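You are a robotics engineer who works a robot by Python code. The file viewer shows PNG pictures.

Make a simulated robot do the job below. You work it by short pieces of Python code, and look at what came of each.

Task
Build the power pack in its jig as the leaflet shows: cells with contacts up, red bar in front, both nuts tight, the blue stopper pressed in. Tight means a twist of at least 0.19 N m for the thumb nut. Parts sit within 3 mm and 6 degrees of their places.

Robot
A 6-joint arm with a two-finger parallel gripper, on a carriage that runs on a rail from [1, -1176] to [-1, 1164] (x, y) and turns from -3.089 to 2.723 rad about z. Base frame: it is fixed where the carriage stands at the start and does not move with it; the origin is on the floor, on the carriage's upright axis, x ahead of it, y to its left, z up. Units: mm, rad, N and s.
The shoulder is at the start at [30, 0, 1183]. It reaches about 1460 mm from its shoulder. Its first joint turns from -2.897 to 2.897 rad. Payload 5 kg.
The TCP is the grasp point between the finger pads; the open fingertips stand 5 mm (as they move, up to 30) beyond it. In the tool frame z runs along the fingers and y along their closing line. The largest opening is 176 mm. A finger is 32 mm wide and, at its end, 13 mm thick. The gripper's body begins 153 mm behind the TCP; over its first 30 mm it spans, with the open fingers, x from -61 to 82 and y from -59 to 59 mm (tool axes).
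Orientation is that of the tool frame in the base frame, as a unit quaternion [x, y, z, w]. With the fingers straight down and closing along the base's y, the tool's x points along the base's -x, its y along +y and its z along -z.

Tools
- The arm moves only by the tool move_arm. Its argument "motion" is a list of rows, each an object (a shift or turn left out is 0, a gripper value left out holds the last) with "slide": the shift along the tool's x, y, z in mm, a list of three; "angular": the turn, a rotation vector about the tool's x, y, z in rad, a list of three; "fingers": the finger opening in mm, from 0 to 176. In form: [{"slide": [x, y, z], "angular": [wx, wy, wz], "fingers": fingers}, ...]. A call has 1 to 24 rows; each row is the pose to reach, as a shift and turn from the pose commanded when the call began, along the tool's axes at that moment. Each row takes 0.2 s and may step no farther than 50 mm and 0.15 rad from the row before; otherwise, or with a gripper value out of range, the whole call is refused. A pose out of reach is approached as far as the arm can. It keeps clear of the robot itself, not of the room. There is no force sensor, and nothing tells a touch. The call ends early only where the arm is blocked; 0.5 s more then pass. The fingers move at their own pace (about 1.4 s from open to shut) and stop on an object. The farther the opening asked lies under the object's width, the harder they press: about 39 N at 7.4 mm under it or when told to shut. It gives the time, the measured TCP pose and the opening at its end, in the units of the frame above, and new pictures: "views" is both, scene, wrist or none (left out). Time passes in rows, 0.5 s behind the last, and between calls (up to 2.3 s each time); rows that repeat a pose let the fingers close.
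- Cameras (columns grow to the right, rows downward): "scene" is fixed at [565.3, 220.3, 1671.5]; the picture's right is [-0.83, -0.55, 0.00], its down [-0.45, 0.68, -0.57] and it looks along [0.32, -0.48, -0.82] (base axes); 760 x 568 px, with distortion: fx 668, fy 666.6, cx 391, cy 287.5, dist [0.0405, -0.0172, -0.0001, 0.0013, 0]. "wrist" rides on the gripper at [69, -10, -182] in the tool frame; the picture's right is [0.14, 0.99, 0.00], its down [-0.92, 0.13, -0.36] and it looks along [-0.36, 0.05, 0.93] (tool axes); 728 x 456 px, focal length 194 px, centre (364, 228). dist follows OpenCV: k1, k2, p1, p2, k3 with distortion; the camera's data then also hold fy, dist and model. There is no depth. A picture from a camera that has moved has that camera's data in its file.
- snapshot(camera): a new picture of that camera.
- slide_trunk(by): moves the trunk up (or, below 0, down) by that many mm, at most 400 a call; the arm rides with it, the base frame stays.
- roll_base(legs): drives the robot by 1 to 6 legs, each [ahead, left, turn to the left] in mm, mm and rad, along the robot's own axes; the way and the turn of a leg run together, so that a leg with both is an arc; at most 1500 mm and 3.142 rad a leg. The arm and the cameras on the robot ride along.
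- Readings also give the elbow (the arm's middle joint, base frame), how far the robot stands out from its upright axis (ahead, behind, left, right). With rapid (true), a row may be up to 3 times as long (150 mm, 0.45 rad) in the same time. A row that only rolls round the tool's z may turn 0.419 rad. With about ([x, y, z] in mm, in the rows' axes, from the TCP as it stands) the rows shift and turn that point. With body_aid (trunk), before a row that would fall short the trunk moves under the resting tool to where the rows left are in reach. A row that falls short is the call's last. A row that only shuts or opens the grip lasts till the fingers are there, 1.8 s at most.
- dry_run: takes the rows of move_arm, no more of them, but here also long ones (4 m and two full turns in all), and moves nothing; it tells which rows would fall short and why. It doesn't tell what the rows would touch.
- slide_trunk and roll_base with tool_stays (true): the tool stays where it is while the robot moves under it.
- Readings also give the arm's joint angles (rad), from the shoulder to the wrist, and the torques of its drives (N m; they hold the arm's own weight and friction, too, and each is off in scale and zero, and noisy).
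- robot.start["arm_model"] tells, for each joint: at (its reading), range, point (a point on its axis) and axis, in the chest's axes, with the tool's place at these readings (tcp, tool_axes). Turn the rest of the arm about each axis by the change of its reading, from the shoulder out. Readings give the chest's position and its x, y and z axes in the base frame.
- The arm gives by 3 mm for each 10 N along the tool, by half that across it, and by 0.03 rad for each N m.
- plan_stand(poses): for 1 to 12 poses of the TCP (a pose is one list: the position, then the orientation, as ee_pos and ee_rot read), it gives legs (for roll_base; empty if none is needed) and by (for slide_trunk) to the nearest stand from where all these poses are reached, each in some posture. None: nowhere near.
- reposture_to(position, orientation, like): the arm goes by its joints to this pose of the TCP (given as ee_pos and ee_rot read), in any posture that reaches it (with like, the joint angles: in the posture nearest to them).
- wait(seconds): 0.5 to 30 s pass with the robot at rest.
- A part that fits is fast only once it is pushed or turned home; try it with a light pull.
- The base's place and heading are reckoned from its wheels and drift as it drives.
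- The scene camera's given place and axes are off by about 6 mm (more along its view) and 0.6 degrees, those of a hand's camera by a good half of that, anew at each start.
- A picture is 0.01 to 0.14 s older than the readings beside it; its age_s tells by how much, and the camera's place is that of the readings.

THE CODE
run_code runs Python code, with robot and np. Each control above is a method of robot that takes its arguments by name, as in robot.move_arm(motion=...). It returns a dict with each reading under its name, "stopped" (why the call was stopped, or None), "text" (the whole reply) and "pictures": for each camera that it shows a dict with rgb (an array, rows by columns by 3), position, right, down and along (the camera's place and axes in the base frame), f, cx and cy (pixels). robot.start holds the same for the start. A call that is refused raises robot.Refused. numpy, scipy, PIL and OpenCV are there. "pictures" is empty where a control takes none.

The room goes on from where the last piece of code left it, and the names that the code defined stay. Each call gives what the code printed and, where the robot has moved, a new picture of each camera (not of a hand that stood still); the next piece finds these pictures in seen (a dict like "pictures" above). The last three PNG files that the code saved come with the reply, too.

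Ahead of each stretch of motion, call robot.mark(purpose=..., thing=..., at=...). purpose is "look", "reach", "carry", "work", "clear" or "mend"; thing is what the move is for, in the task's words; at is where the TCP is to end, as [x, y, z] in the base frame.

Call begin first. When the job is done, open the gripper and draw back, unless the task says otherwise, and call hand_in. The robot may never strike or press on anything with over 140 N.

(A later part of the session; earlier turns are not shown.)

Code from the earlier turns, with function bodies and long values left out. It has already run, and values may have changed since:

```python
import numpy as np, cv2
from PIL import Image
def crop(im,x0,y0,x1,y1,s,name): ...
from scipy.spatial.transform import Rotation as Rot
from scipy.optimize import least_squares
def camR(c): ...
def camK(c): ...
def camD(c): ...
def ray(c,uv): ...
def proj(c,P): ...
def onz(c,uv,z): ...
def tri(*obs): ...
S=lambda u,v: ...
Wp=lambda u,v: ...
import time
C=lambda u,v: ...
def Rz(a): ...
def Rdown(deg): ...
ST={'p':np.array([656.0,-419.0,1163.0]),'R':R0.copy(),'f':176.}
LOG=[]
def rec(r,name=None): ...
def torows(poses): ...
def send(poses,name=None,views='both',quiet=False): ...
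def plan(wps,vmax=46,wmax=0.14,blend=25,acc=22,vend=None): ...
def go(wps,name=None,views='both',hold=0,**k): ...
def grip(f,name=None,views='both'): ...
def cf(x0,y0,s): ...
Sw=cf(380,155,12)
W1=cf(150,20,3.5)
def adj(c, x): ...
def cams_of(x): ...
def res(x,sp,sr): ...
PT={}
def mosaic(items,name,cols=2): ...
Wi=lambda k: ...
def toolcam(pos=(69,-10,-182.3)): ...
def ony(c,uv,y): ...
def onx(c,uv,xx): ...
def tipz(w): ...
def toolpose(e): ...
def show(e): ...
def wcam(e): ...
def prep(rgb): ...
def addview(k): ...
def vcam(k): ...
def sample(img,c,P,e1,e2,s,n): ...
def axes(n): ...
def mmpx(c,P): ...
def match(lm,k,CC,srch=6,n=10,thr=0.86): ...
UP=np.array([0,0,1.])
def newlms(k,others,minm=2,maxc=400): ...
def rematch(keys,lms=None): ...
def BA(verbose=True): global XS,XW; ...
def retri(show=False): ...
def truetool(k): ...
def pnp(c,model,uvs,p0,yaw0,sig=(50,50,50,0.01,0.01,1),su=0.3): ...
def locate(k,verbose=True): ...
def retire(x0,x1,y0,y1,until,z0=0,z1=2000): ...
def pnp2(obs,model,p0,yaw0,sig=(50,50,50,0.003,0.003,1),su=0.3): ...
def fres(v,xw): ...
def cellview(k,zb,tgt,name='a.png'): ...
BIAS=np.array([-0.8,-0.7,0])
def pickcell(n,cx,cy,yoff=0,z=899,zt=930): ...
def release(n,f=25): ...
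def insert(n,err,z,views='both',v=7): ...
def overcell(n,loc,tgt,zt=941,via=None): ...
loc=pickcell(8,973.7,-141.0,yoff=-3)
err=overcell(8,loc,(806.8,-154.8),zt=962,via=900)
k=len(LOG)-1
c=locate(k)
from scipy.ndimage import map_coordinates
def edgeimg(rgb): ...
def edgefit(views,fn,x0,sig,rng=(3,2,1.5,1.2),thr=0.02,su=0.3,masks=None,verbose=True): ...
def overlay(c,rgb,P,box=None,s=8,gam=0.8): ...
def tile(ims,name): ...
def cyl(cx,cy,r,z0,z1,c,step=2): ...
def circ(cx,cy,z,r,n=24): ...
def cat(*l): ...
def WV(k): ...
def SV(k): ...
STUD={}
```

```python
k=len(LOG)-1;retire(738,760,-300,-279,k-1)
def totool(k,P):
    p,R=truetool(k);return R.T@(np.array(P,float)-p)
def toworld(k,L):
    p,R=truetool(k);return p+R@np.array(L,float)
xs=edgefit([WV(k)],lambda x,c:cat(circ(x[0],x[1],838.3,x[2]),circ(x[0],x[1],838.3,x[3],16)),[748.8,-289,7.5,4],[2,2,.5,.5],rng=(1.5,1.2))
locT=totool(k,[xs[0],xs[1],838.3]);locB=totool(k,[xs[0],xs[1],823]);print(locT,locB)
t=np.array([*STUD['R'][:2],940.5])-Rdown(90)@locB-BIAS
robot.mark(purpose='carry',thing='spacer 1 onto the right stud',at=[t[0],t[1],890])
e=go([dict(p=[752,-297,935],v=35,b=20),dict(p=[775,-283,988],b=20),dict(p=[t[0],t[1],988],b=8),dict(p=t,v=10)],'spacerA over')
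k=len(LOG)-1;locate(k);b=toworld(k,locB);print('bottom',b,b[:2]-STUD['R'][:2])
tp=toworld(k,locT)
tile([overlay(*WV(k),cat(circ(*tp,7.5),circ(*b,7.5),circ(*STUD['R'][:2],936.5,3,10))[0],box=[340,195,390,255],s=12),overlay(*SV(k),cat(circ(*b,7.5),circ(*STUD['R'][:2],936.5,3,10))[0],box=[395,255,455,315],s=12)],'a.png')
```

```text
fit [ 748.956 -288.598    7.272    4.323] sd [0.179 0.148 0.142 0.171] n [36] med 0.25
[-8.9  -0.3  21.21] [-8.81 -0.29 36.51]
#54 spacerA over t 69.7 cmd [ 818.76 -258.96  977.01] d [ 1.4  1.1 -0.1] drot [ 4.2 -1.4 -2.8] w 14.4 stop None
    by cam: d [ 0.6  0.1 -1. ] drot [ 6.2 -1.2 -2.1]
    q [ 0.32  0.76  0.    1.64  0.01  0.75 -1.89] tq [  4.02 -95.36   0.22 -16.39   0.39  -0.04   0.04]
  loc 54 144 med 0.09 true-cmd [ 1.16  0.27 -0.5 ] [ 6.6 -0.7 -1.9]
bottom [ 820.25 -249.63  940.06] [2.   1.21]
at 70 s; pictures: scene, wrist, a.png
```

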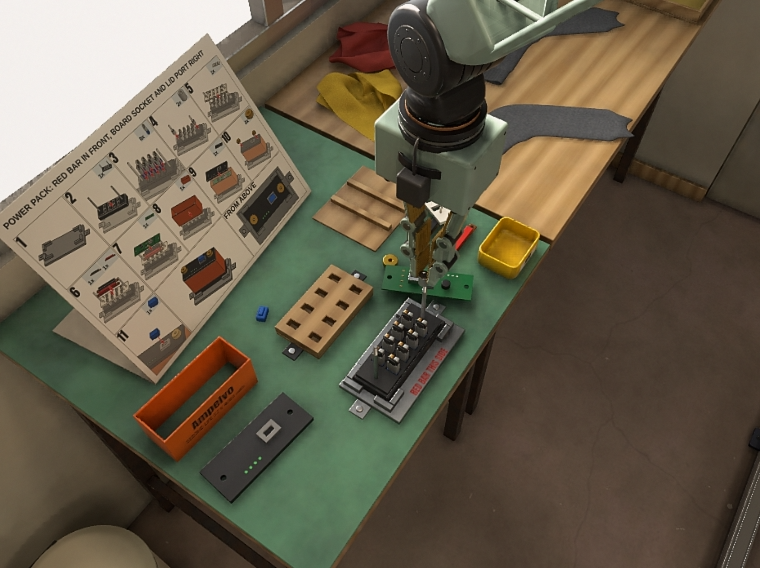

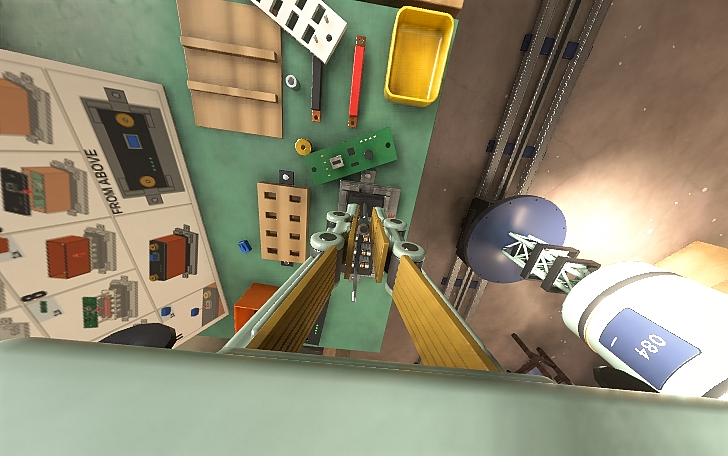

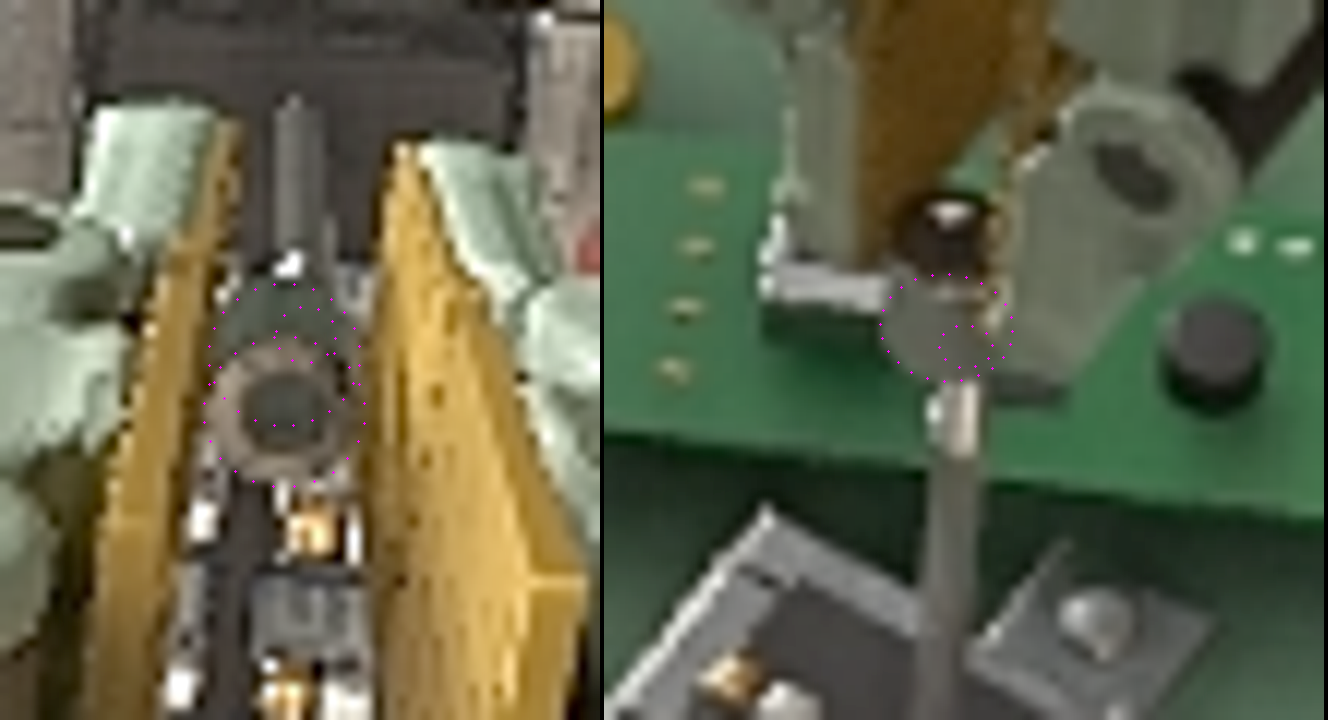

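```python
t=ST['p']-[1.6,1.0,0]
e=go([dict(p=t-[0,0,0.8],v=8,b=0.3),dict(p=t-[0,0,8],v=3.5)],'spacerA entry')
k=len(LOG)-1;locate(k);b=toworld(k,locB);print('bottom',b,b[:2]-STUD['R'][:2])
tp=toworld(k,locT)
tile([overlay(*WV(k),cat(circ(*tp,7.5),circ(*b,7.5),circ(*STUD['R'][:2],936.5,3,10))[0],box=[345,200,385,245],s=12),overlay(*SV(k),cat(circ(*b,7.5),circ(*STUD['R'][:2],936.5,3,10))[0],box=[405,265,445,310],s=12)],'a.png')
```

```text
#55 spacerA entry t 70.6 cmd [ 817.16 -259.96  969.01] d [ 0.1  1.4 -0.6] drot [ 4.2  1.4 -2.8] w 14.4 stop None
    by cam: d [0.7 0.5 0.9] drot [ 6.6 -1.6 -1.5]
    q [ 0.32  0.76  0.    1.65  0.01  0.73 -1.89] tq [  3.46 -94.2    0.5  -17.59   0.36   0.02  -0.06]
  loc 55 139 med 0.10 true-cmd [0.15 0.09 0.5 ] [ 6.6  1.2 -2. ]
bottom [ 817.58 -250.82  933.06] [-0.67  0.03]
at 71 s; pictures: scene, wrist, a.png
```

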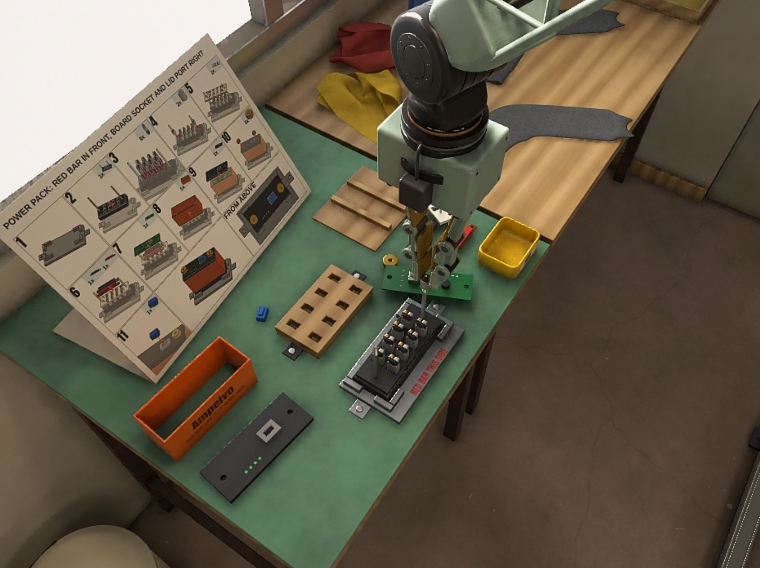

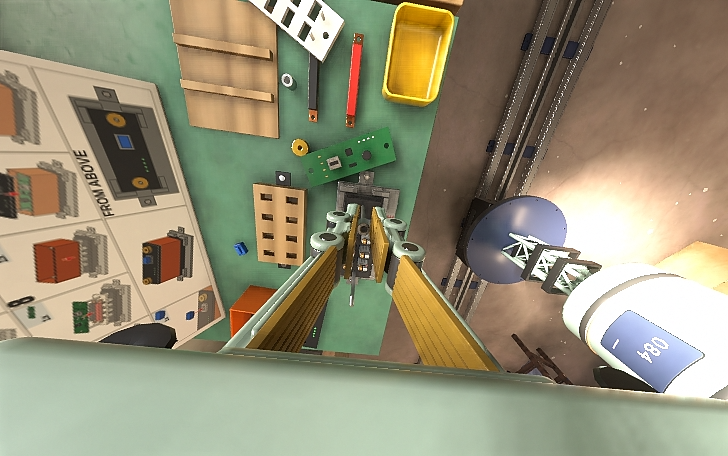

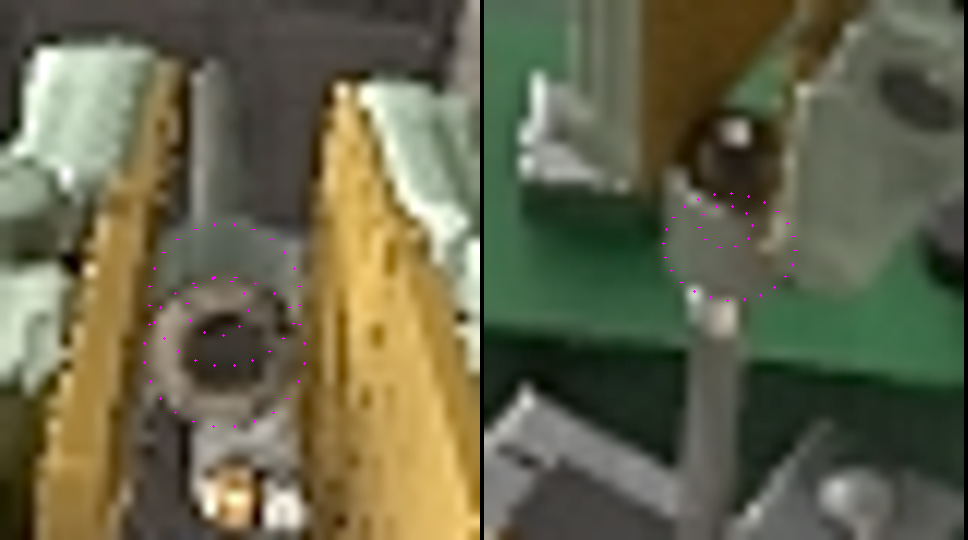

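```python
e=go(dict(p=[818.3,-259.6,891],v=15),'spacerA home');k=len(LOG)-1;locate(k);print(toworld(k,locB))
assert truetool(k)[0][2]<893.5
W1c=vcam(1)
print('rails',tri((vcam('S'),S(553,378)),(vcam(1),W1(424,266))),tri((vcam('S'),S(628,287)),(vcam(1),W1(418,128))),'blackbar',tri((vcam('S'),Sw(440,1075)),(vcam(1),W1(554,303))))
robot.mark(purpose='clear',thing='spacer 1',at=[818,-290,915])
e=grip(25,'spacerA release',views='none')
robot.mark(purpose='reach',thing='spacer 2',at=[940,-400.7,860])
e=go([dict(p=[818.3,-295,915],v=25,b=12),dict(p=[940.7,-400,920],b=20,f=22),dict(p=[940.7,-400,882],v=18)],'spacerB hover')
k=len(LOG)-1;c=locate(k)
xs=edgefit([WV(k)],lambda x,c:cat(circ(x[0],x[1],838.3,x[2]),circ(x[0],x[1],838.3,x[3],16)),[939.9,-404.5,7.3,4.3],[2,2,.3,.3],rng=(2,1.5,1.2))
tile([overlay(*WV(k),circ(xs[0],xs[1],838.3,7.3)[0],box=[200,20,480,270],s=5)],'a.png')
```

```text
#56 spacerA home t 72.3 cmd [ 818.3 -259.6  891. ] d [-1.8  1.2 -0.5] drot [-1.4 -1.4  0. ] w 14.4 stop None
    by cam: d [-0.4  1.3  0.7] drot [ 0.9 -0.2 -2.8]
    q [ 0.32  0.85  0.    1.67 -0.    0.62 -1.89] tq [  2.84 -97.62   0.59 -14.61   0.38  -0.12  -0.07]
  loc 56 104 med 0.13 true-cmd [-0.38  0.05  0.42] [ 0.6 -0.8 -2.6]
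[ 818.26 -250.72  854.91]
rails (array([ 961.73, -382.2 ,  838.02]), [0.0, 0.0]) (array([ 964.23, -432.14,  834.86]), [0.2, 0.2]) blackbar (array([ 906.87, -376.96,  831.12]), [0.3, 0.3])
#57 spacerA release t 73.0 cmd [ 818.3 -259.6  891. ] d [-0.4  0.4 -1.2] drot [-1.4 -1.4  0. ] w 24.8 stop None
    q [ 0.32  0.85  0.    1.67 -0.    0.62 -1.89] tq [  1.87 -97.11   0.12 -12.81   0.44   0.18  -0.03]
#58 spacerB hover t 75.3 cmd [ 940.7 -400.   882. ] d [-0.4  0.9  1.2] drot [-1.4  4.2  0. ] w 21.8 stop None
    by cam: d [-1.4  0.3  1.2] drot [0.2 2.3 1. ]
    q [ 0.41  1.06  0.    1.15 -0.    0.93 -1.98] tq [   3.29 -113.01    0.81  -18.79    0.4    -0.02   -0.26]
  loc 58 39 med 0.15 true-cmd [-1.23  0.29  0.44] [ 0.8  3.3 -1.3]
  fit [ 939.325 -403.96     6.996    4.234] sd [0.169 0.16  0.137 0.154] n [37] med 0.23
at 75 s; pictures: scene, wrist, a.png
```

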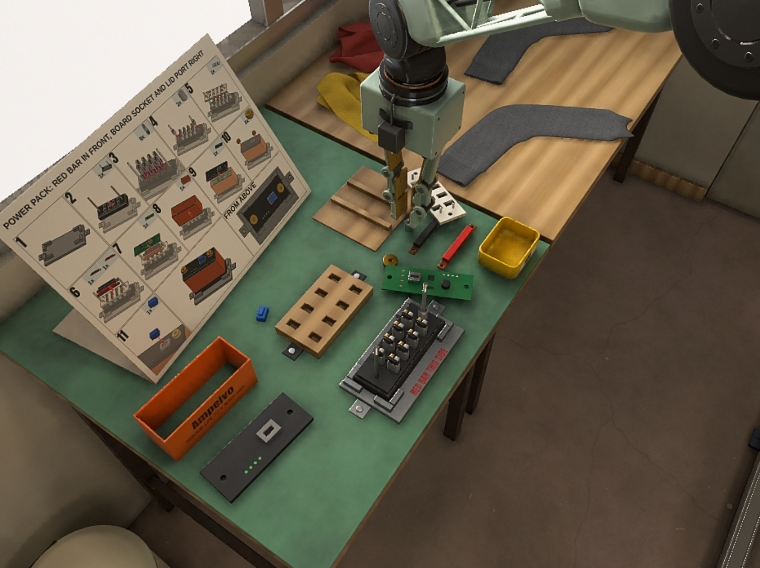

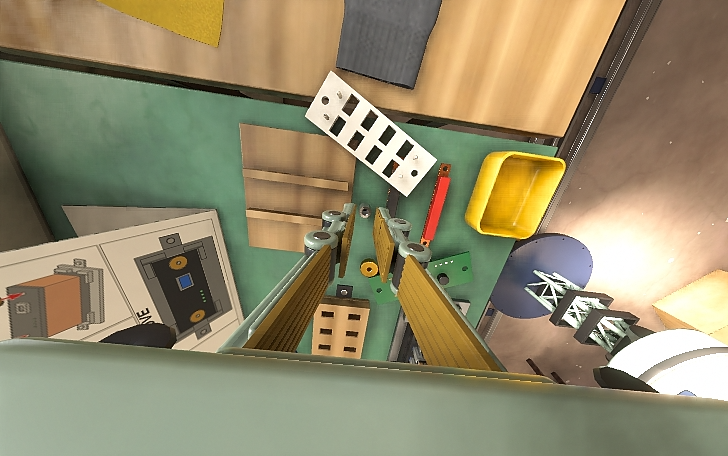

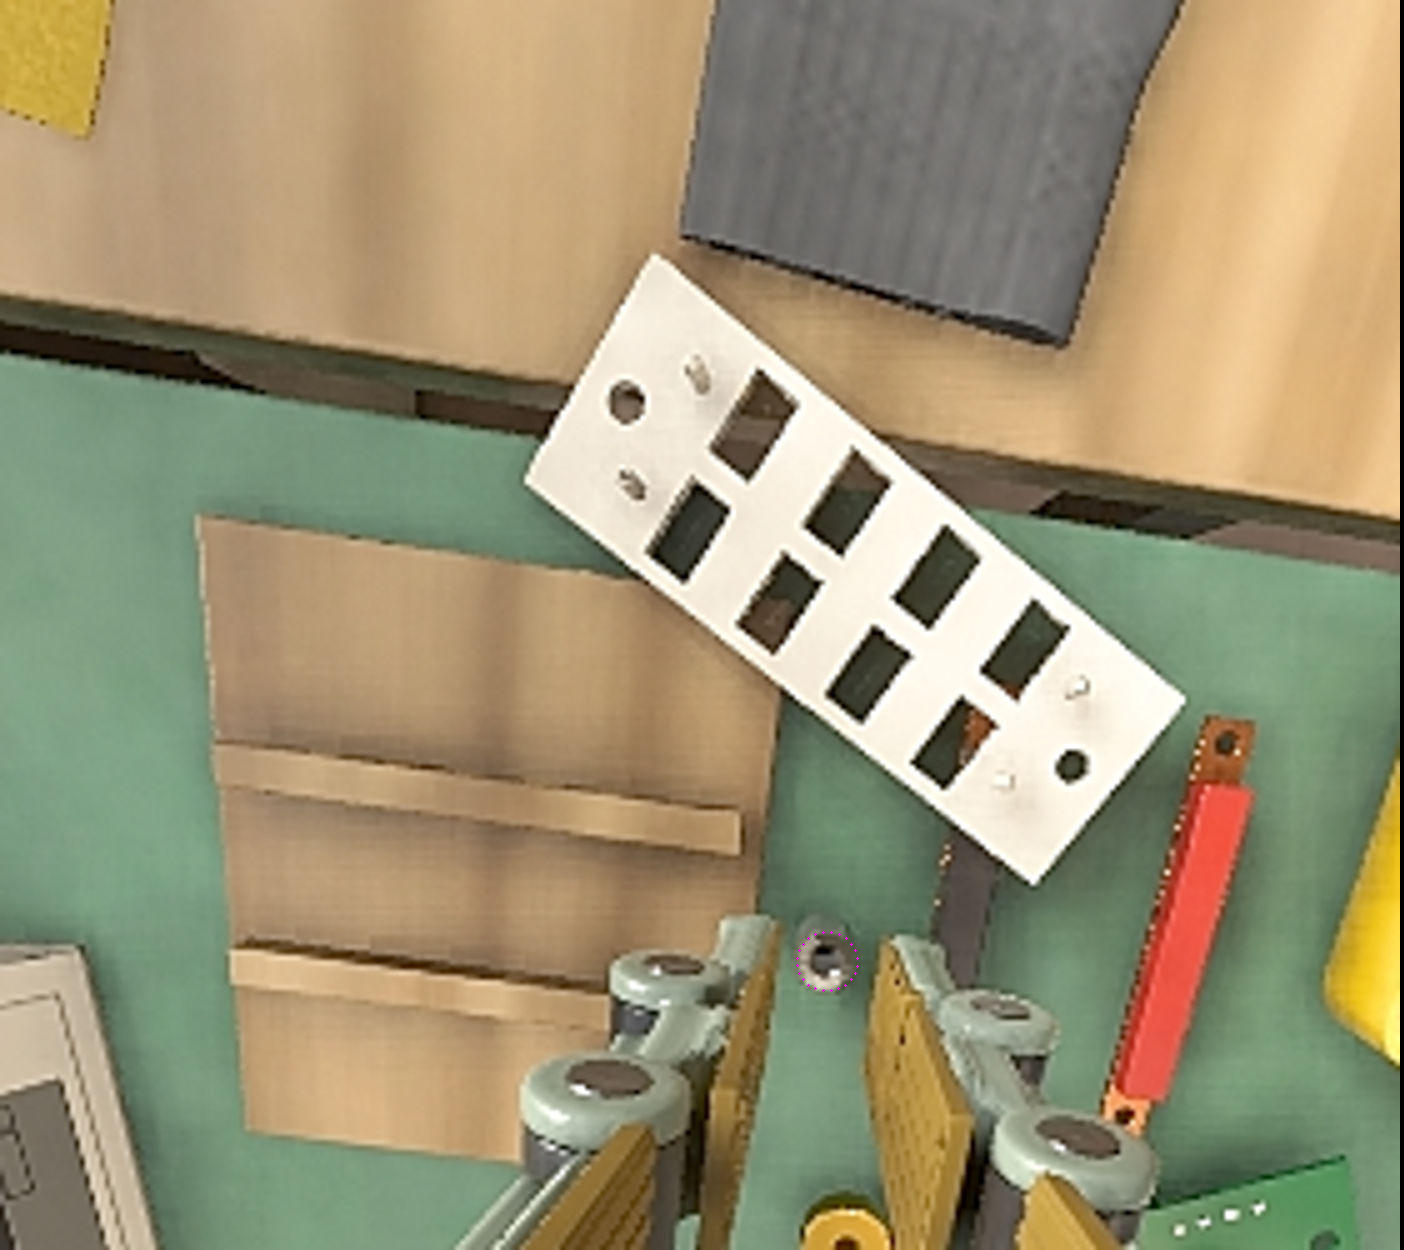

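```python
e=go(dict(p=[940.3,-402.3,859.8],v=10,f=21),'spacerB down',views='none')
e=grip(7,'spacerB grip');k=len(LOG)-1;locate(k);retire(930,950,-414,-394,k-1)
xs=edgefit([WV(k)],lambda x,c:cat(circ(x[0],x[1],838.3,x[2]),circ(x[0],x[1],838.3,x[3],16)),[939.3,-404,7.3,4.3],[2,2,.3,.3],rng=(2,1.5,1.2))
locT=totool(k,[xs[0],xs[1],838.3]);locB=totool(k,[xs[0],xs[1],823]);print(locT,locB)
t=np.array([*STUD['L'][:2],940.5])-Rdown(90)@locB-[-0.3,0,0]
robot.mark(purpose='carry',thing='spacer 2 onto the left stud',at=[t[0],t[1],890])
e=go([dict(p=[940.3,-402.3,905],v=30,b=18),dict(p=[880,-200,988],b=40),dict(p=[t[0],t[1],988],b=8),dict(p=t,v=10)],'spacerB over')
k=len(LOG)-1;locate(k);b=toworld(k,locB);print('bottom',b,b[:2]-STUD['L'][:2])
tp=toworld(k,locT)
tile([overlay(*WV(k),cat(circ(*tp,7.5),cyl(*STUD['L'],856,925,vcam(k)),circ(*STUD['L'][:2],936.5,3,10))[0],box=[340,185,390,240],s=12),overlay(*SV(k),cat(circ(*b,7.5),circ(*STUD['L'][:2],936.5,3,10))[0],box=[350,320,405,375],s=12)],'a.png')
```

```text
#59 spacerB down t 76.3 cmd [ 940.3 -402.3  859.8] d [-0.3  0.8  0.8] drot [-1.4  4.2  0. ] w 20.8 stop None
    q [ 0.41  1.09  0.    1.14 -0.    0.92 -1.98] tq [   3.39 -113.81   -0.32  -17.63    0.39   -0.05    0.02]
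#60 spacerB grip t 76.8 cmd [ 940.3 -402.3  859.8] d [-0.9  1.7 -0.5] drot [-1.4  4.2  0. ] w 14.8 stop None
    by cam: d [-0.4  0.1 -0.2] drot [2.3 4.3 0.4]
    q [ 0.41  1.09  0.    1.14 -0.    0.92 -1.98] tq [   3.33 -114.49    1.45  -19.69    0.42    0.08   -0.03]
  loc 60 35 med 0.27 true-cmd [-1.01 -0.07  0.02] [ 3.   3.8 -0.6]
  fit [ 939.548 -404.088    7.228    4.268] sd [0.154 0.158 0.125 0.159] n [38] med 0.38
[ 1.79 -0.34 21.51] [ 1.83 -0.4  36.81]
#61 spacerB over t 79.5 cmd [ 819.34 -129.49  977.31] d [-2.1  0.7  2. ] drot [-1.4  4.2  0. ] w 14.8 stop None
    by cam: d [-1.6  0.7  2.1] drot [4.5 4.7 0.2]
    q [ 0.16  0.72  0.    1.72  0.    0.7  -1.73] tq [  4.67 -89.9   -0.02 -16.98   0.47   0.23   0.  ]
  loc 61 155 med 0.09 true-cmd [-1.13 -0.72  1.49] [ 3.   6.3 -0.7]
bottom [ 818.39 -131.93  941.99] [-1.06 -0.61]
at 79 s; pictures: scene, wrist, a.png
```

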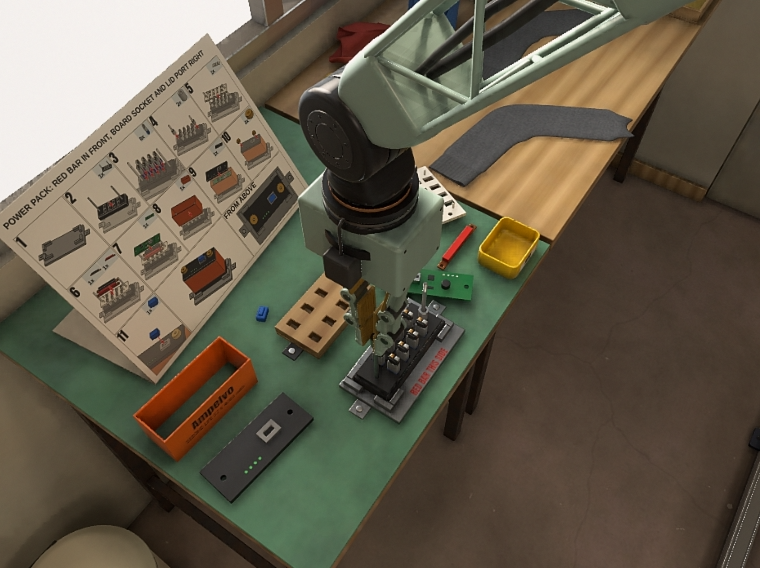

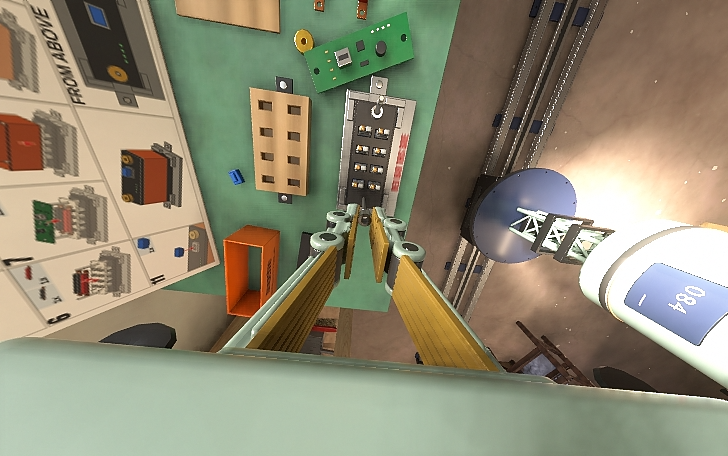

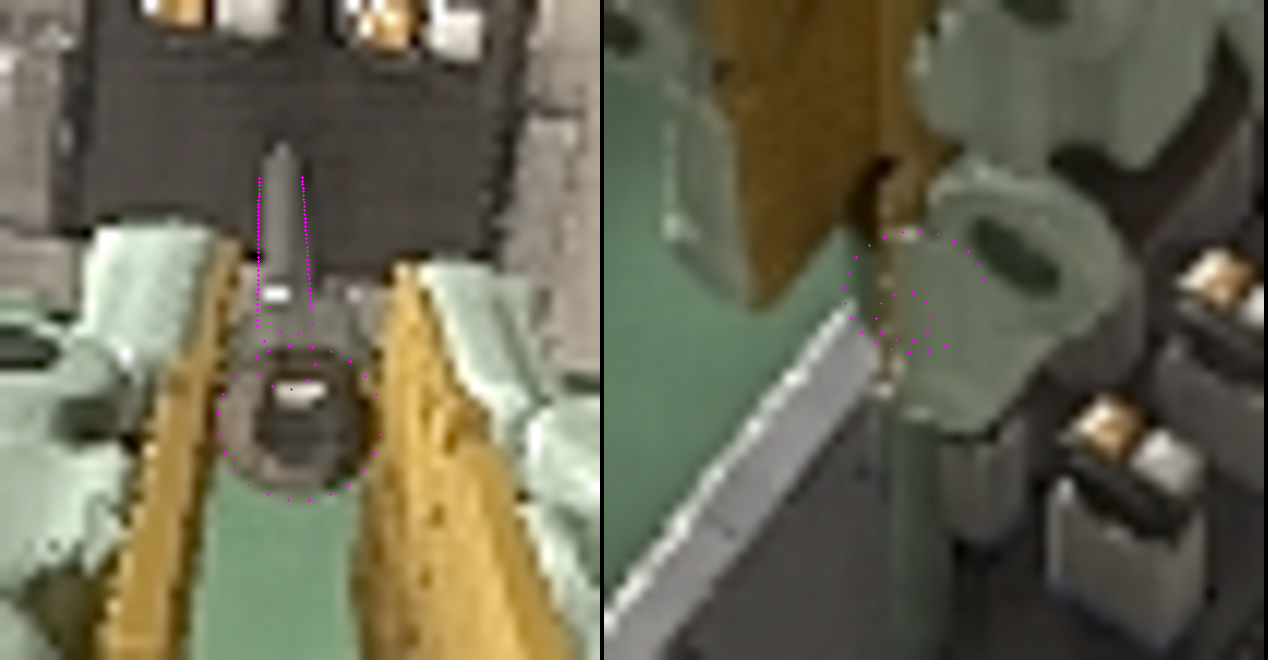

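```python
t=ST['p']+[0.6,0.4,0]
e=go([dict(p=t-[0,0,1.5],v=8,b=0.3),dict(p=t-[0,0,9],v=4)],'spacerB entry')
k=len(LOG)-1;locate(k);b=toworld(k,locB);print('bottom',b,b[:2]-STUD['L'][:2])
tp=toworld(k,locT)
tile([overlay(*WV(k),cat(circ(*tp,7.5),cyl(*STUD['L'],856,925,vcam(k)),circ(*STUD['L'][:2],936.5,3,10))[0],box=[340,185,390,240],s=9)],'a.png')
if b[2]<933.3 and np.abs(b[:2]-STUD['L'][:2]).max()<1.2:
    e=go(dict(p=[ST['p'][0],ST['p'][1],891.2],v=15),'spacerB home');k=len(LOG)-1;locate(k);print(toworld(k,locB))
```

```text
#62 spacerB entry t 80.5 cmd [ 819.94 -129.09  968.31] d [-1.1  0.1  0.3] drot [-1.4  4.2  0. ] w 14.8 stop None
    by cam: d [-1.1 -0.1  1.1] drot [ 1.1  2.1 -2. ]
    q [ 0.16  0.73  0.    1.72  0.    0.69 -1.73] tq [  2.69 -90.98  -0.51 -14.69   0.42   0.06   0.09]
  loc 62 154 med 0.08 true-cmd [-0.74 -0.28  1.35] [ 2.2  2.5 -0.9]
bottom [ 819.52 -131.12  932.85] [0.07 0.2 ]
#63 spacerB home t 82.2 cmd [ 819.94 -129.09  891.2 ] d [-0.7  0.2  0.3] drot [-1.4 -1.4 -1.4] w 14.8 stop None
    by cam: d [-1.9  0.2  1.2] drot [ 0.9 -0.5 -2. ]
    q [ 0.16  0.82  0.    1.75 -0.    0.57 -1.73] tq [  4.16 -92.27   0.49 -14.09   0.44  -0.02  -0.13]
  loc 63 88 med 0.11 true-cmd [-1.1  -0.51  0.83] [ 0.2 -0.9 -1.3]
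[ 819.28 -131.42  855.22]
at 82 s; pictures: scene, wrist, a.png
```

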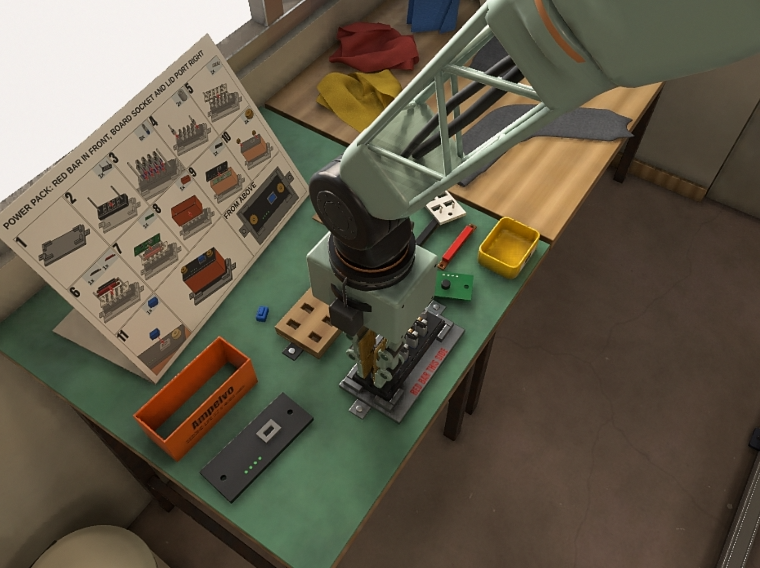

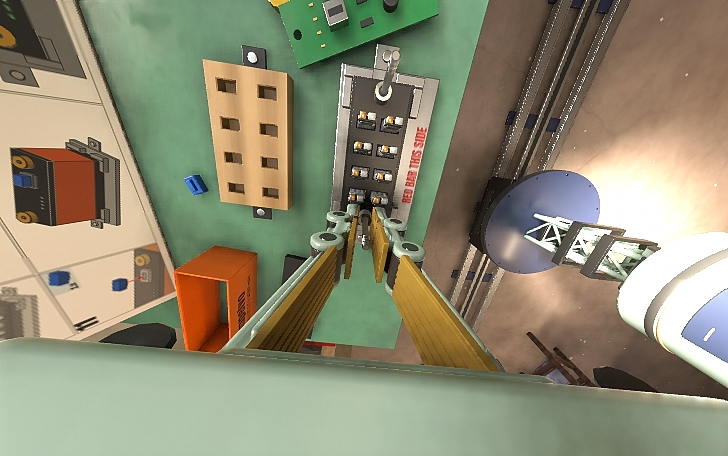

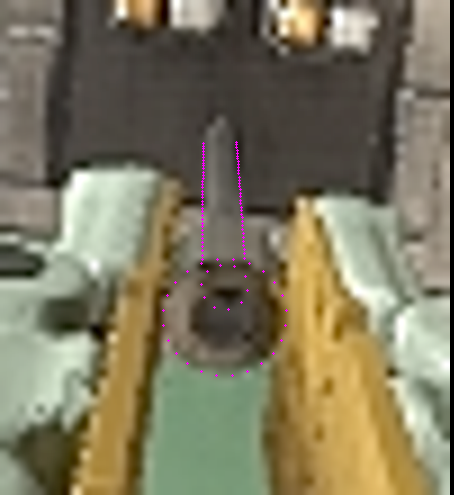

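```python
t0=time.time()
for k in (58,54,51): print(newlms(k,[q for q in ['S',1,23,33,37,51,53,54,58,60] if q!=k],maxc=300))
rematch([1,51,53,54,55,56,58,60,37,32,27,28]);BA(2);print(time.time()-t0)
def seg(a,b,step=2.5,m=1.5):
    a=np.array(a,float);b=np.array(b,float);L=np.linalg.norm(b-a);n=max(2,int(round((L-2*m)/step))) 
    t=np.linspace(m/L,1-m/L,n);return a+t[:,None]*(b-a),np.tile((b-a)/L,(n,1))
def segn(a,b,n,m=0.1):
    a=np.array(a,float);b=np.array(b,float);t=np.linspace(m,1-m,n);return a+t[:,None]*(b-a),np.tile((b-a)/np.linalg.norm(b-a),(n,1))
def rect(cx,cy,z,a,b,nx,ny,m=0.15,sides='1111'):
    # sides: +x,-x,+y,-y
    l=[segn([cx+a,cy-b,z],[cx+a,cy+b,z],ny,m),segn([cx-a,cy-b,z],[cx-a,cy+b,z],ny,m),segn([cx-a,cy+b,z],[cx+a,cy+b,z],nx,m),segn([cx-a,cy-b,z],[cx+a,cy-b,z],nx,m)]
    return cat(*[q for q,s in zip(l,sides) if s=='1'])
def poseR(x): return Rz(np.radians(x[3]))@Rot.from_rotvec([x[4]/1000,x[5]/1000,0]).as_matrix()
def place(x,M):
    R=poseR(x);return M[0]@R.T+x[:3],M[1]@R.T
def platemodel(s):
    return cat(rect(0,0,0,s[0],s[1],12,36,0.04),*[rect(sx*12,y,0,s[2],s[3],5,3,0.2) for sx in (1,-1) for y in (-36,-12,12,36)],circ(0,s[4],0,s[5],12),circ(0,-s[4],0,s[5],12))
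W58=cf(200,20,5)
cs_=[tri((vcam(58),W58(*a)),(vcam('S'),Sw(*b)))[0] for a,b in [((1187,699),(1035,690)),((1034,884),(722,813)),((525,479),(248,235)),((654,253),(540,129))]]
print(np.array(cs_));c0=np.mean(cs_,0);d=(cs_[0]+cs_[1]-cs_[2]-cs_[3]);print(c0,np.degrees(np.arctan2(d[1],d[0]))-90,np.linalg.norm(d)/2)
xp=edgefit([WV(58),WV(60),WV(54),SV(47)],lambda x,c:place(x,platemodel(x[6:])),[*c0,np.degrees(np.arctan2(d[1],d[0]))-90,0,0,24.5,70,10,6,59.7,4.3],[3,3,3,2,50,50,1,2,1,1,1,1],rng=(2,1.5,1.2))
tile([overlay(*WV(60),place(xp,platemodel(xp[6:]))[0],s=5),overlay(*SV(47),place(xp,platemodel(xp[6:]))[0],s=9)],'a.png')
```

```text
56
58
20
it 18 lms 365 XS [ 1.56 -3.83 -5.4 ] [ 7.39  1.43 -5.55] XW [-1.43 -0.71  1.32] [3.1  3.37 1.67]
S 247 med err 0.15 [0. 0. 0.] [0. 0. 0.]
58 113 med err 0.09 [-0.73 -0.12  0.77] [-1.31 -0.74  2.01]
60 101 med err 0.11 [ 0.15  0.54 -0.42] [-0.12 -1.29  0.43]
61 153 med err 0.07 [-0.27 -0.82  0.06] [1.85 1.18 1.68]
62 152 med err 0.07 [-0.19  0.24 -0.36] [-0.52  0.45 -0.69]
63 87 med err 0.10 [-0.48 -0.17 -0.03] [ 1.29 -0.16 -0.5 ]
89.8144600391388
[[ 871.72 -472.7   842.2 ]
 [ 895.82 -428.95  842.58]
 [1017.58 -496.37  828.91]
 [ 993.57 -538.98  829.06]]
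[ 944.67 -484.25  835.69] 61.23990157186907 139.5808177897525
  fit [ 944.816 -484.337  835.31    61.128  102.697  -13.553   25.076   70.14     8.882    5.215   59.898    3.505] sd [0.033 0.036 0.099 0.044 1.961 4.994 0.043 0.082 0.046 0.038 0.114 0.073] n [248, 247, 124, 247] med 0.19
at 82 s; pictures: a.png
```

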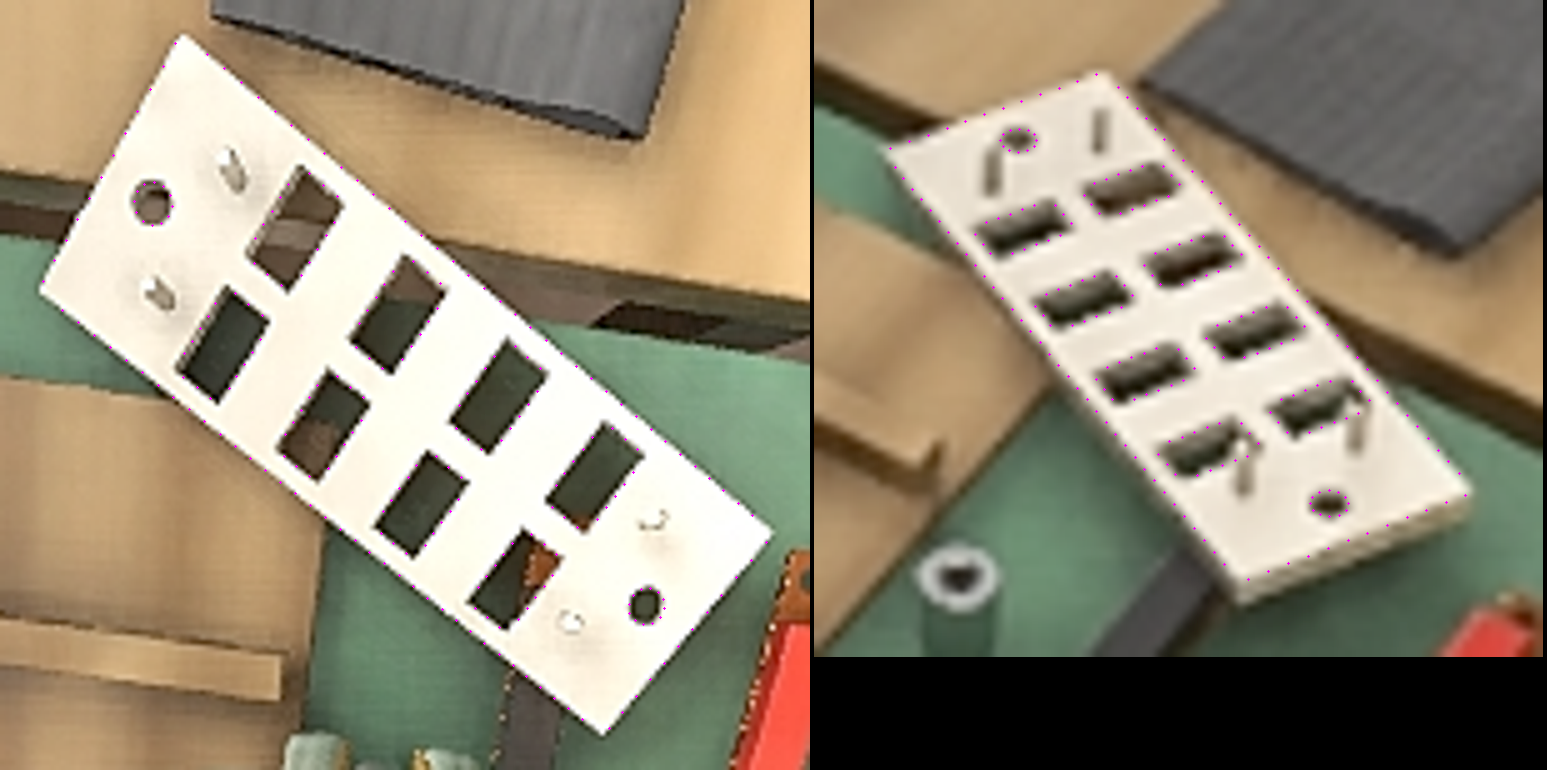

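```python
robot.mark(purpose='clear',thing='spacer 2',at=[820,-129,975])
e=grip(25,'spacerB release',views='none')
Rp=poseR([0,0,0,61.15,100,-6]);Rt=Rp@Rdown(-90);n=Rp[:,2]
gp=xp[:3]+n*(tipz(50)-6.3)
print('grasp',gp)
robot.mark(purpose='reach',thing='white cell plate',at=list(gp))
wps=[dict(p=[820,-129,985],v=35,b=12),dict(p=gp+n*70,R=Rt,f=64,b=25),dict(p=gp+n*22-BIAS,v=18)]
ps=plan(wps);print(len(ps),robot.dry_run(motion=torows(ps[-24:]))['text'])
e=go(wps,'plate hover');k=len(LOG)-1;locate(k)
xp2=edgefit([WV(k),WV(58),WV(60),SV(47)],lambda x,c:place(x,platemodel(x[6:])),xp,[3,3,3,2,50,50,1,2,1,1,1,1],rng=(2.5,1.5,1.2))
tile([overlay(*WV(k),place(xp2,platemodel(xp2[6:]))[0],s=5)],'a.png')
```

```text
#64 spacerB release t 82.7 cmd [ 819.94 -129.09  891.2 ] d [-0.9  0.3 -0.2] drot [-1.4 -1.4 -1.4] w 25.2 stop None
    q [ 0.16  0.82  0.    1.75 -0.    0.57 -1.73] tq [  2.32 -94.84   0.63 -13.6    0.31  -0.09  -0.04]
grasp [ 946.74 -485.55  857.99]
22 every row is in reach
#65 plate hover t 87.6 cmd [ 949.4  -486.03  879.88] d [-2.   0.3 -0.2] drot [-0.   2.8 -0.4] w 64.4 stop None
    by cam: d [ 0.3 -0.4  1.5] drot [ 1.7  0.1 -2.6]
    q [0.49 1.22 0.   0.77 0.01 1.25 0.01] tq [   2.3  -120.86    0.62  -19.97    0.61    0.45   -0.18]
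  loc 65 177 med 0.14 true-cmd [ 0.24 -0.78  0.49] [ 0.1  0.6 -1.7]
  fit [ 944.806 -484.326  835.318   61.151  101.592  -14.991   25.076   70.126    8.876    5.161   59.941    3.499] sd [0.033 0.032 0.103 0.041 1.994 5.118 0.039 0.077 0.044 0.037 0.107 0.068] n [248, 248, 246, 246] med 0.2
at 88 s; pictures: scene, wrist, a.png
```

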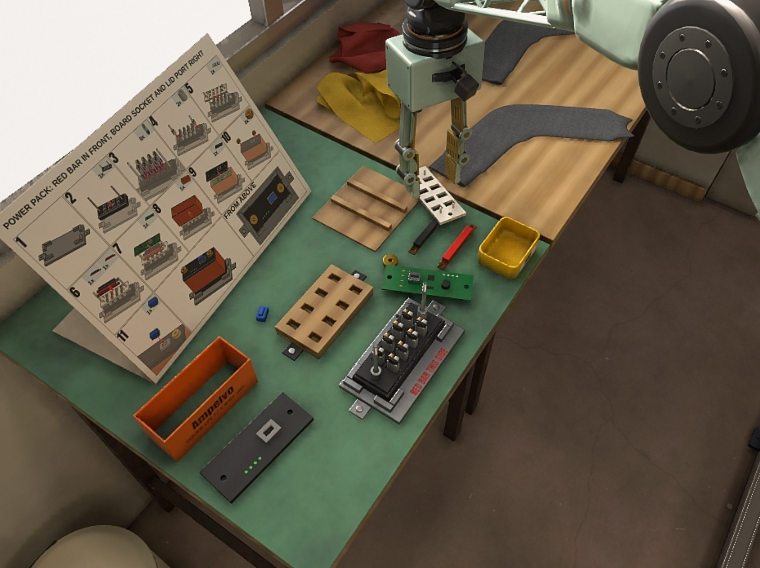

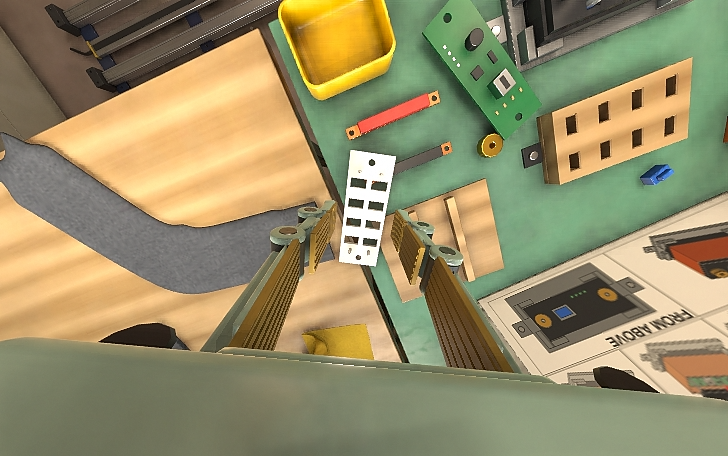

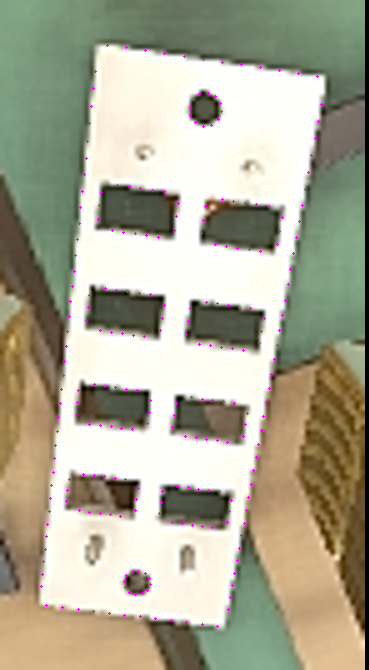

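```python
e=go(dict(p=gp-[-0.2,-0.7,0.3],v=9,f=60),'plate down');k=len(LOG)-1;locate(k)
e=grip(40,'plate grip');k=len(LOG)-1;locate(k)
PS=xp2[6:].copy()
xg=edgefit([WV(k)],lambda x,c:place(x,platemodel(PS)),xp2[:6],[3,3,3,2,50,50],rng=(2.5,1.5,1.2))
print(totool(k,xg[:3]))
tile([overlay(*WV(k),place(xg,platemodel(PS))[0],s=5),overlay(*SV(k),place(xg,platemodel(PS))[0],box=[390,150,475,235],s=8)],'a.png')
```

```text
#66 plate down t 88.6 cmd [ 946.94 -484.85  857.69] d [-0.1 -0.  -1.4] drot [-0.   2.8 -0.4] w 60.0 stop None
    by cam: d [ 0.6 -1.2  0.6] drot [ 0.6  0.2 -1.9]
    q [0.49 1.24 0.   0.79 0.01 1.22 0.01] tq [   3.6  -122.31    1.63  -19.92    0.4     0.     -0.03]
  loc 66 155 med 0.16 true-cmd [ 0.74 -0.72  0.44] [-0.1 -0.3 -1.5]
#67 plate grip t 89.8 cmd [ 946.94 -484.85  857.69] d [-0.2 -0.  -1.3] drot [-0.   2.8 -0.4] w 50.1 stop None
    by cam: d [ 0.6 -1.1  0.7] drot [ 0.  -0.1 -1.8]
    q [0.49 1.24 0.   0.79 0.01 1.22 0.01] tq [   3.65 -121.59   -0.2   -19.39    0.63    0.62   -0.08]
  loc 67 157 med 0.17 true-cmd [ 0.63 -0.63  0.56] [-0.8 -0.5 -1.6]
  fit [ 944.96  -484.261  835.226   61.084   93.125  -24.321] sd [ 0.074  0.06   0.336  0.082  5.175 13.426] n [248] med 0.21
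[ 0.58 -0.32 23.2 ]
at 90 s; pictures: scene, wrist, a.png
```

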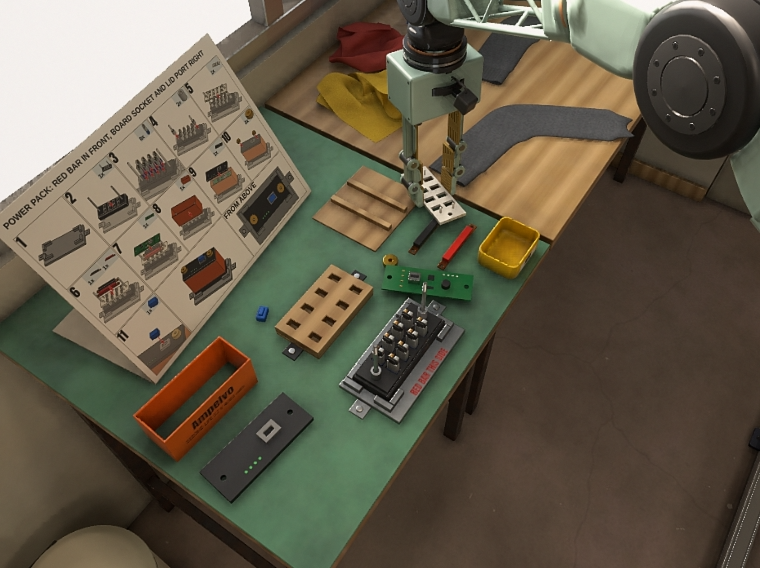

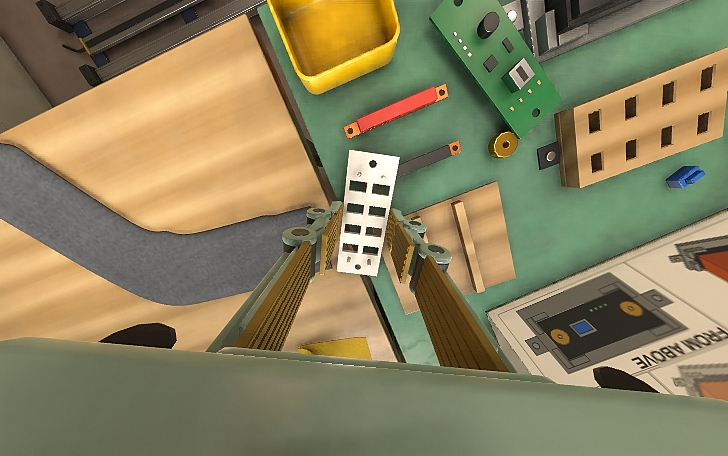

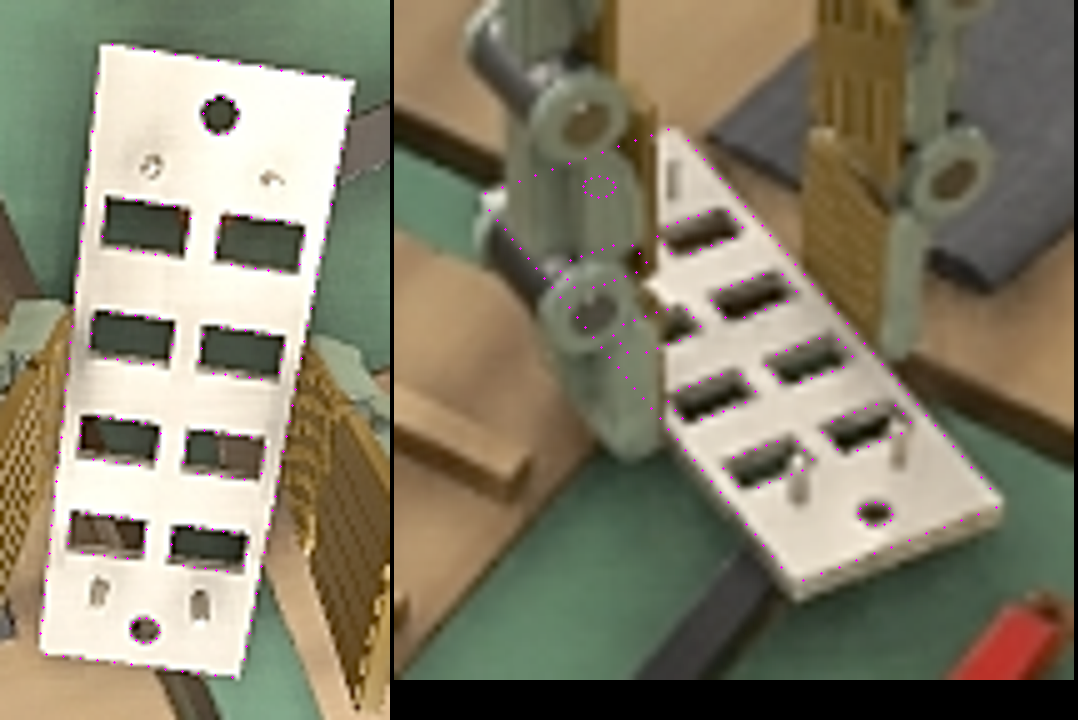

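```python
retire(865,1025,-545,-425,66,827.5,860)
def refitstuds():
    for nm,vs in [('R',[WV(k) for k in (9,16,22,37,42,47)]+[SV(47),SV(51)]),('L',[WV(k) for k in (9,16,22,32,37,42,47,61,62)]+[SV(47),SV(51)])]:
        STUD[nm]=edgefit(vs,lambda x,c:cyl(x[0],x[1],x[2],885,922,c),STUD[nm],[3,3,1],rng=(2,1.5,1.2))
refitstuds()
CEN=(STUD['R'][:2]+STUD['L'][:2])/2;d=STUD['L'][:2]-STUD['R'][:2];YAW=np.degrees(np.arctan2(d[1],d[0]))-90;print(CEN,YAW,np.linalg.norm(d))
loc=totool(67,xg[:3]);Rrel=truetool(67)[1].T@poseR([0,0,0,61.12,99,-12])
Rt=Rz(np.radians(YAW))@Rrel.T;print(Rot.from_matrix(Rt@Rdown(-90).T).as_rotvec()*1000)
Rt=Rdown(-90+YAW)
t=np.array([*CEN,947.5])-Rt@loc-[-0.3,-0.5,0.3]
robot.mark(purpose='carry',thing='white cell plate onto the studs',at=[t[0],t[1],898])
e=go([dict(p=ST['p']+n*45,v=22,b=18),dict(p=[865,-300,990],R=Rdown(-78),b=45),dict(p=[t[0],t[1],990],R=Rt,b=10),dict(p=t,v=10)],'plate over')
k=len(LOG)-1;locate(k)
def heldpose(k,loc,Rrel):
    p,R=truetool(k);Ro=R@Rrel;yw=np.arctan2(Ro[1,0],Ro[0,0]);v=Rot.from_matrix(Rz(-yw)@Ro).as_rotvec()
    return np.r_[p+R@loc,np.degrees(yw),v[0]*1000,v[1]*1000]
x0=heldpose(k,loc,Rrel);print('pred',x0)
xh=edgefit([WV(k)],lambda x,c:place(x,platemodel(PS)),x0,[2,2,1,2,15,10],rng=(2,1.5,1.2))
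print('holes',place(xh,(np.array([[0,-59.9,-5],[0,59.9,-5]]),np.zeros((2,3))))[0])
tile([overlay(*WV(k),cat(place(xh,platemodel(PS)),circ(*STUD['R'][:2],936.5,3,10),circ(*STUD['L'][:2],936.5,3,10))[0],s=6),overlay(*SV(k),place(xh,platemodel(PS))[0],box=[345,255,455,385],s=7)],'a.png')
```

```text
fit [ 818.194 -250.277    2.912] sd [0.1   0.033 0.031] n [37, 35, 38, 37, 36, 35, 37, 36] med 0.37
  fit [ 818.648 -130.388    2.847] sd [0.101 0.099 0.036] n [34, 36, 34, 38, 35, 36, 34, 31, 31, 30, 29] med 0.37
[ 818.42 -190.33] -0.21723359710451007 119.88928021025805
[ 0.21  6.3  -5.16]
#68 plate over t 93.1 cmd [ 819.04 -190.42  970.4 ] d [1.  0.9 0.4] drot [1.4 1.4 2.4] w 50.1 stop None
    by cam: d [ 0.2 -1.5  1.2] drot [1.6 0.5 1.4]
    q [0.24 0.74 0.   1.69 0.   0.71 1.33] tq [  2.03 -91.23  -0.15 -14.82   0.45  -0.01  -0.06]
  loc 68 172 med 0.10 true-cmd [-0.08 -1.14  0.83] [-0.6 -0.4  0.9]
pred [ 818.65 -190.99  948.03   -0.09   -0.8    -6.68]
  fit [ 818.769 -191.001  948.064   -0.05    -5.023   -7.591] sd [0.061 0.096 0.316 0.084 4.912 8.051] n [247] med 0.37
holes [[ 818.75 -250.93  943.37]
 [ 818.86 -131.13  942.76]]
at 93 s; pictures: scene, wrist, a.png
```

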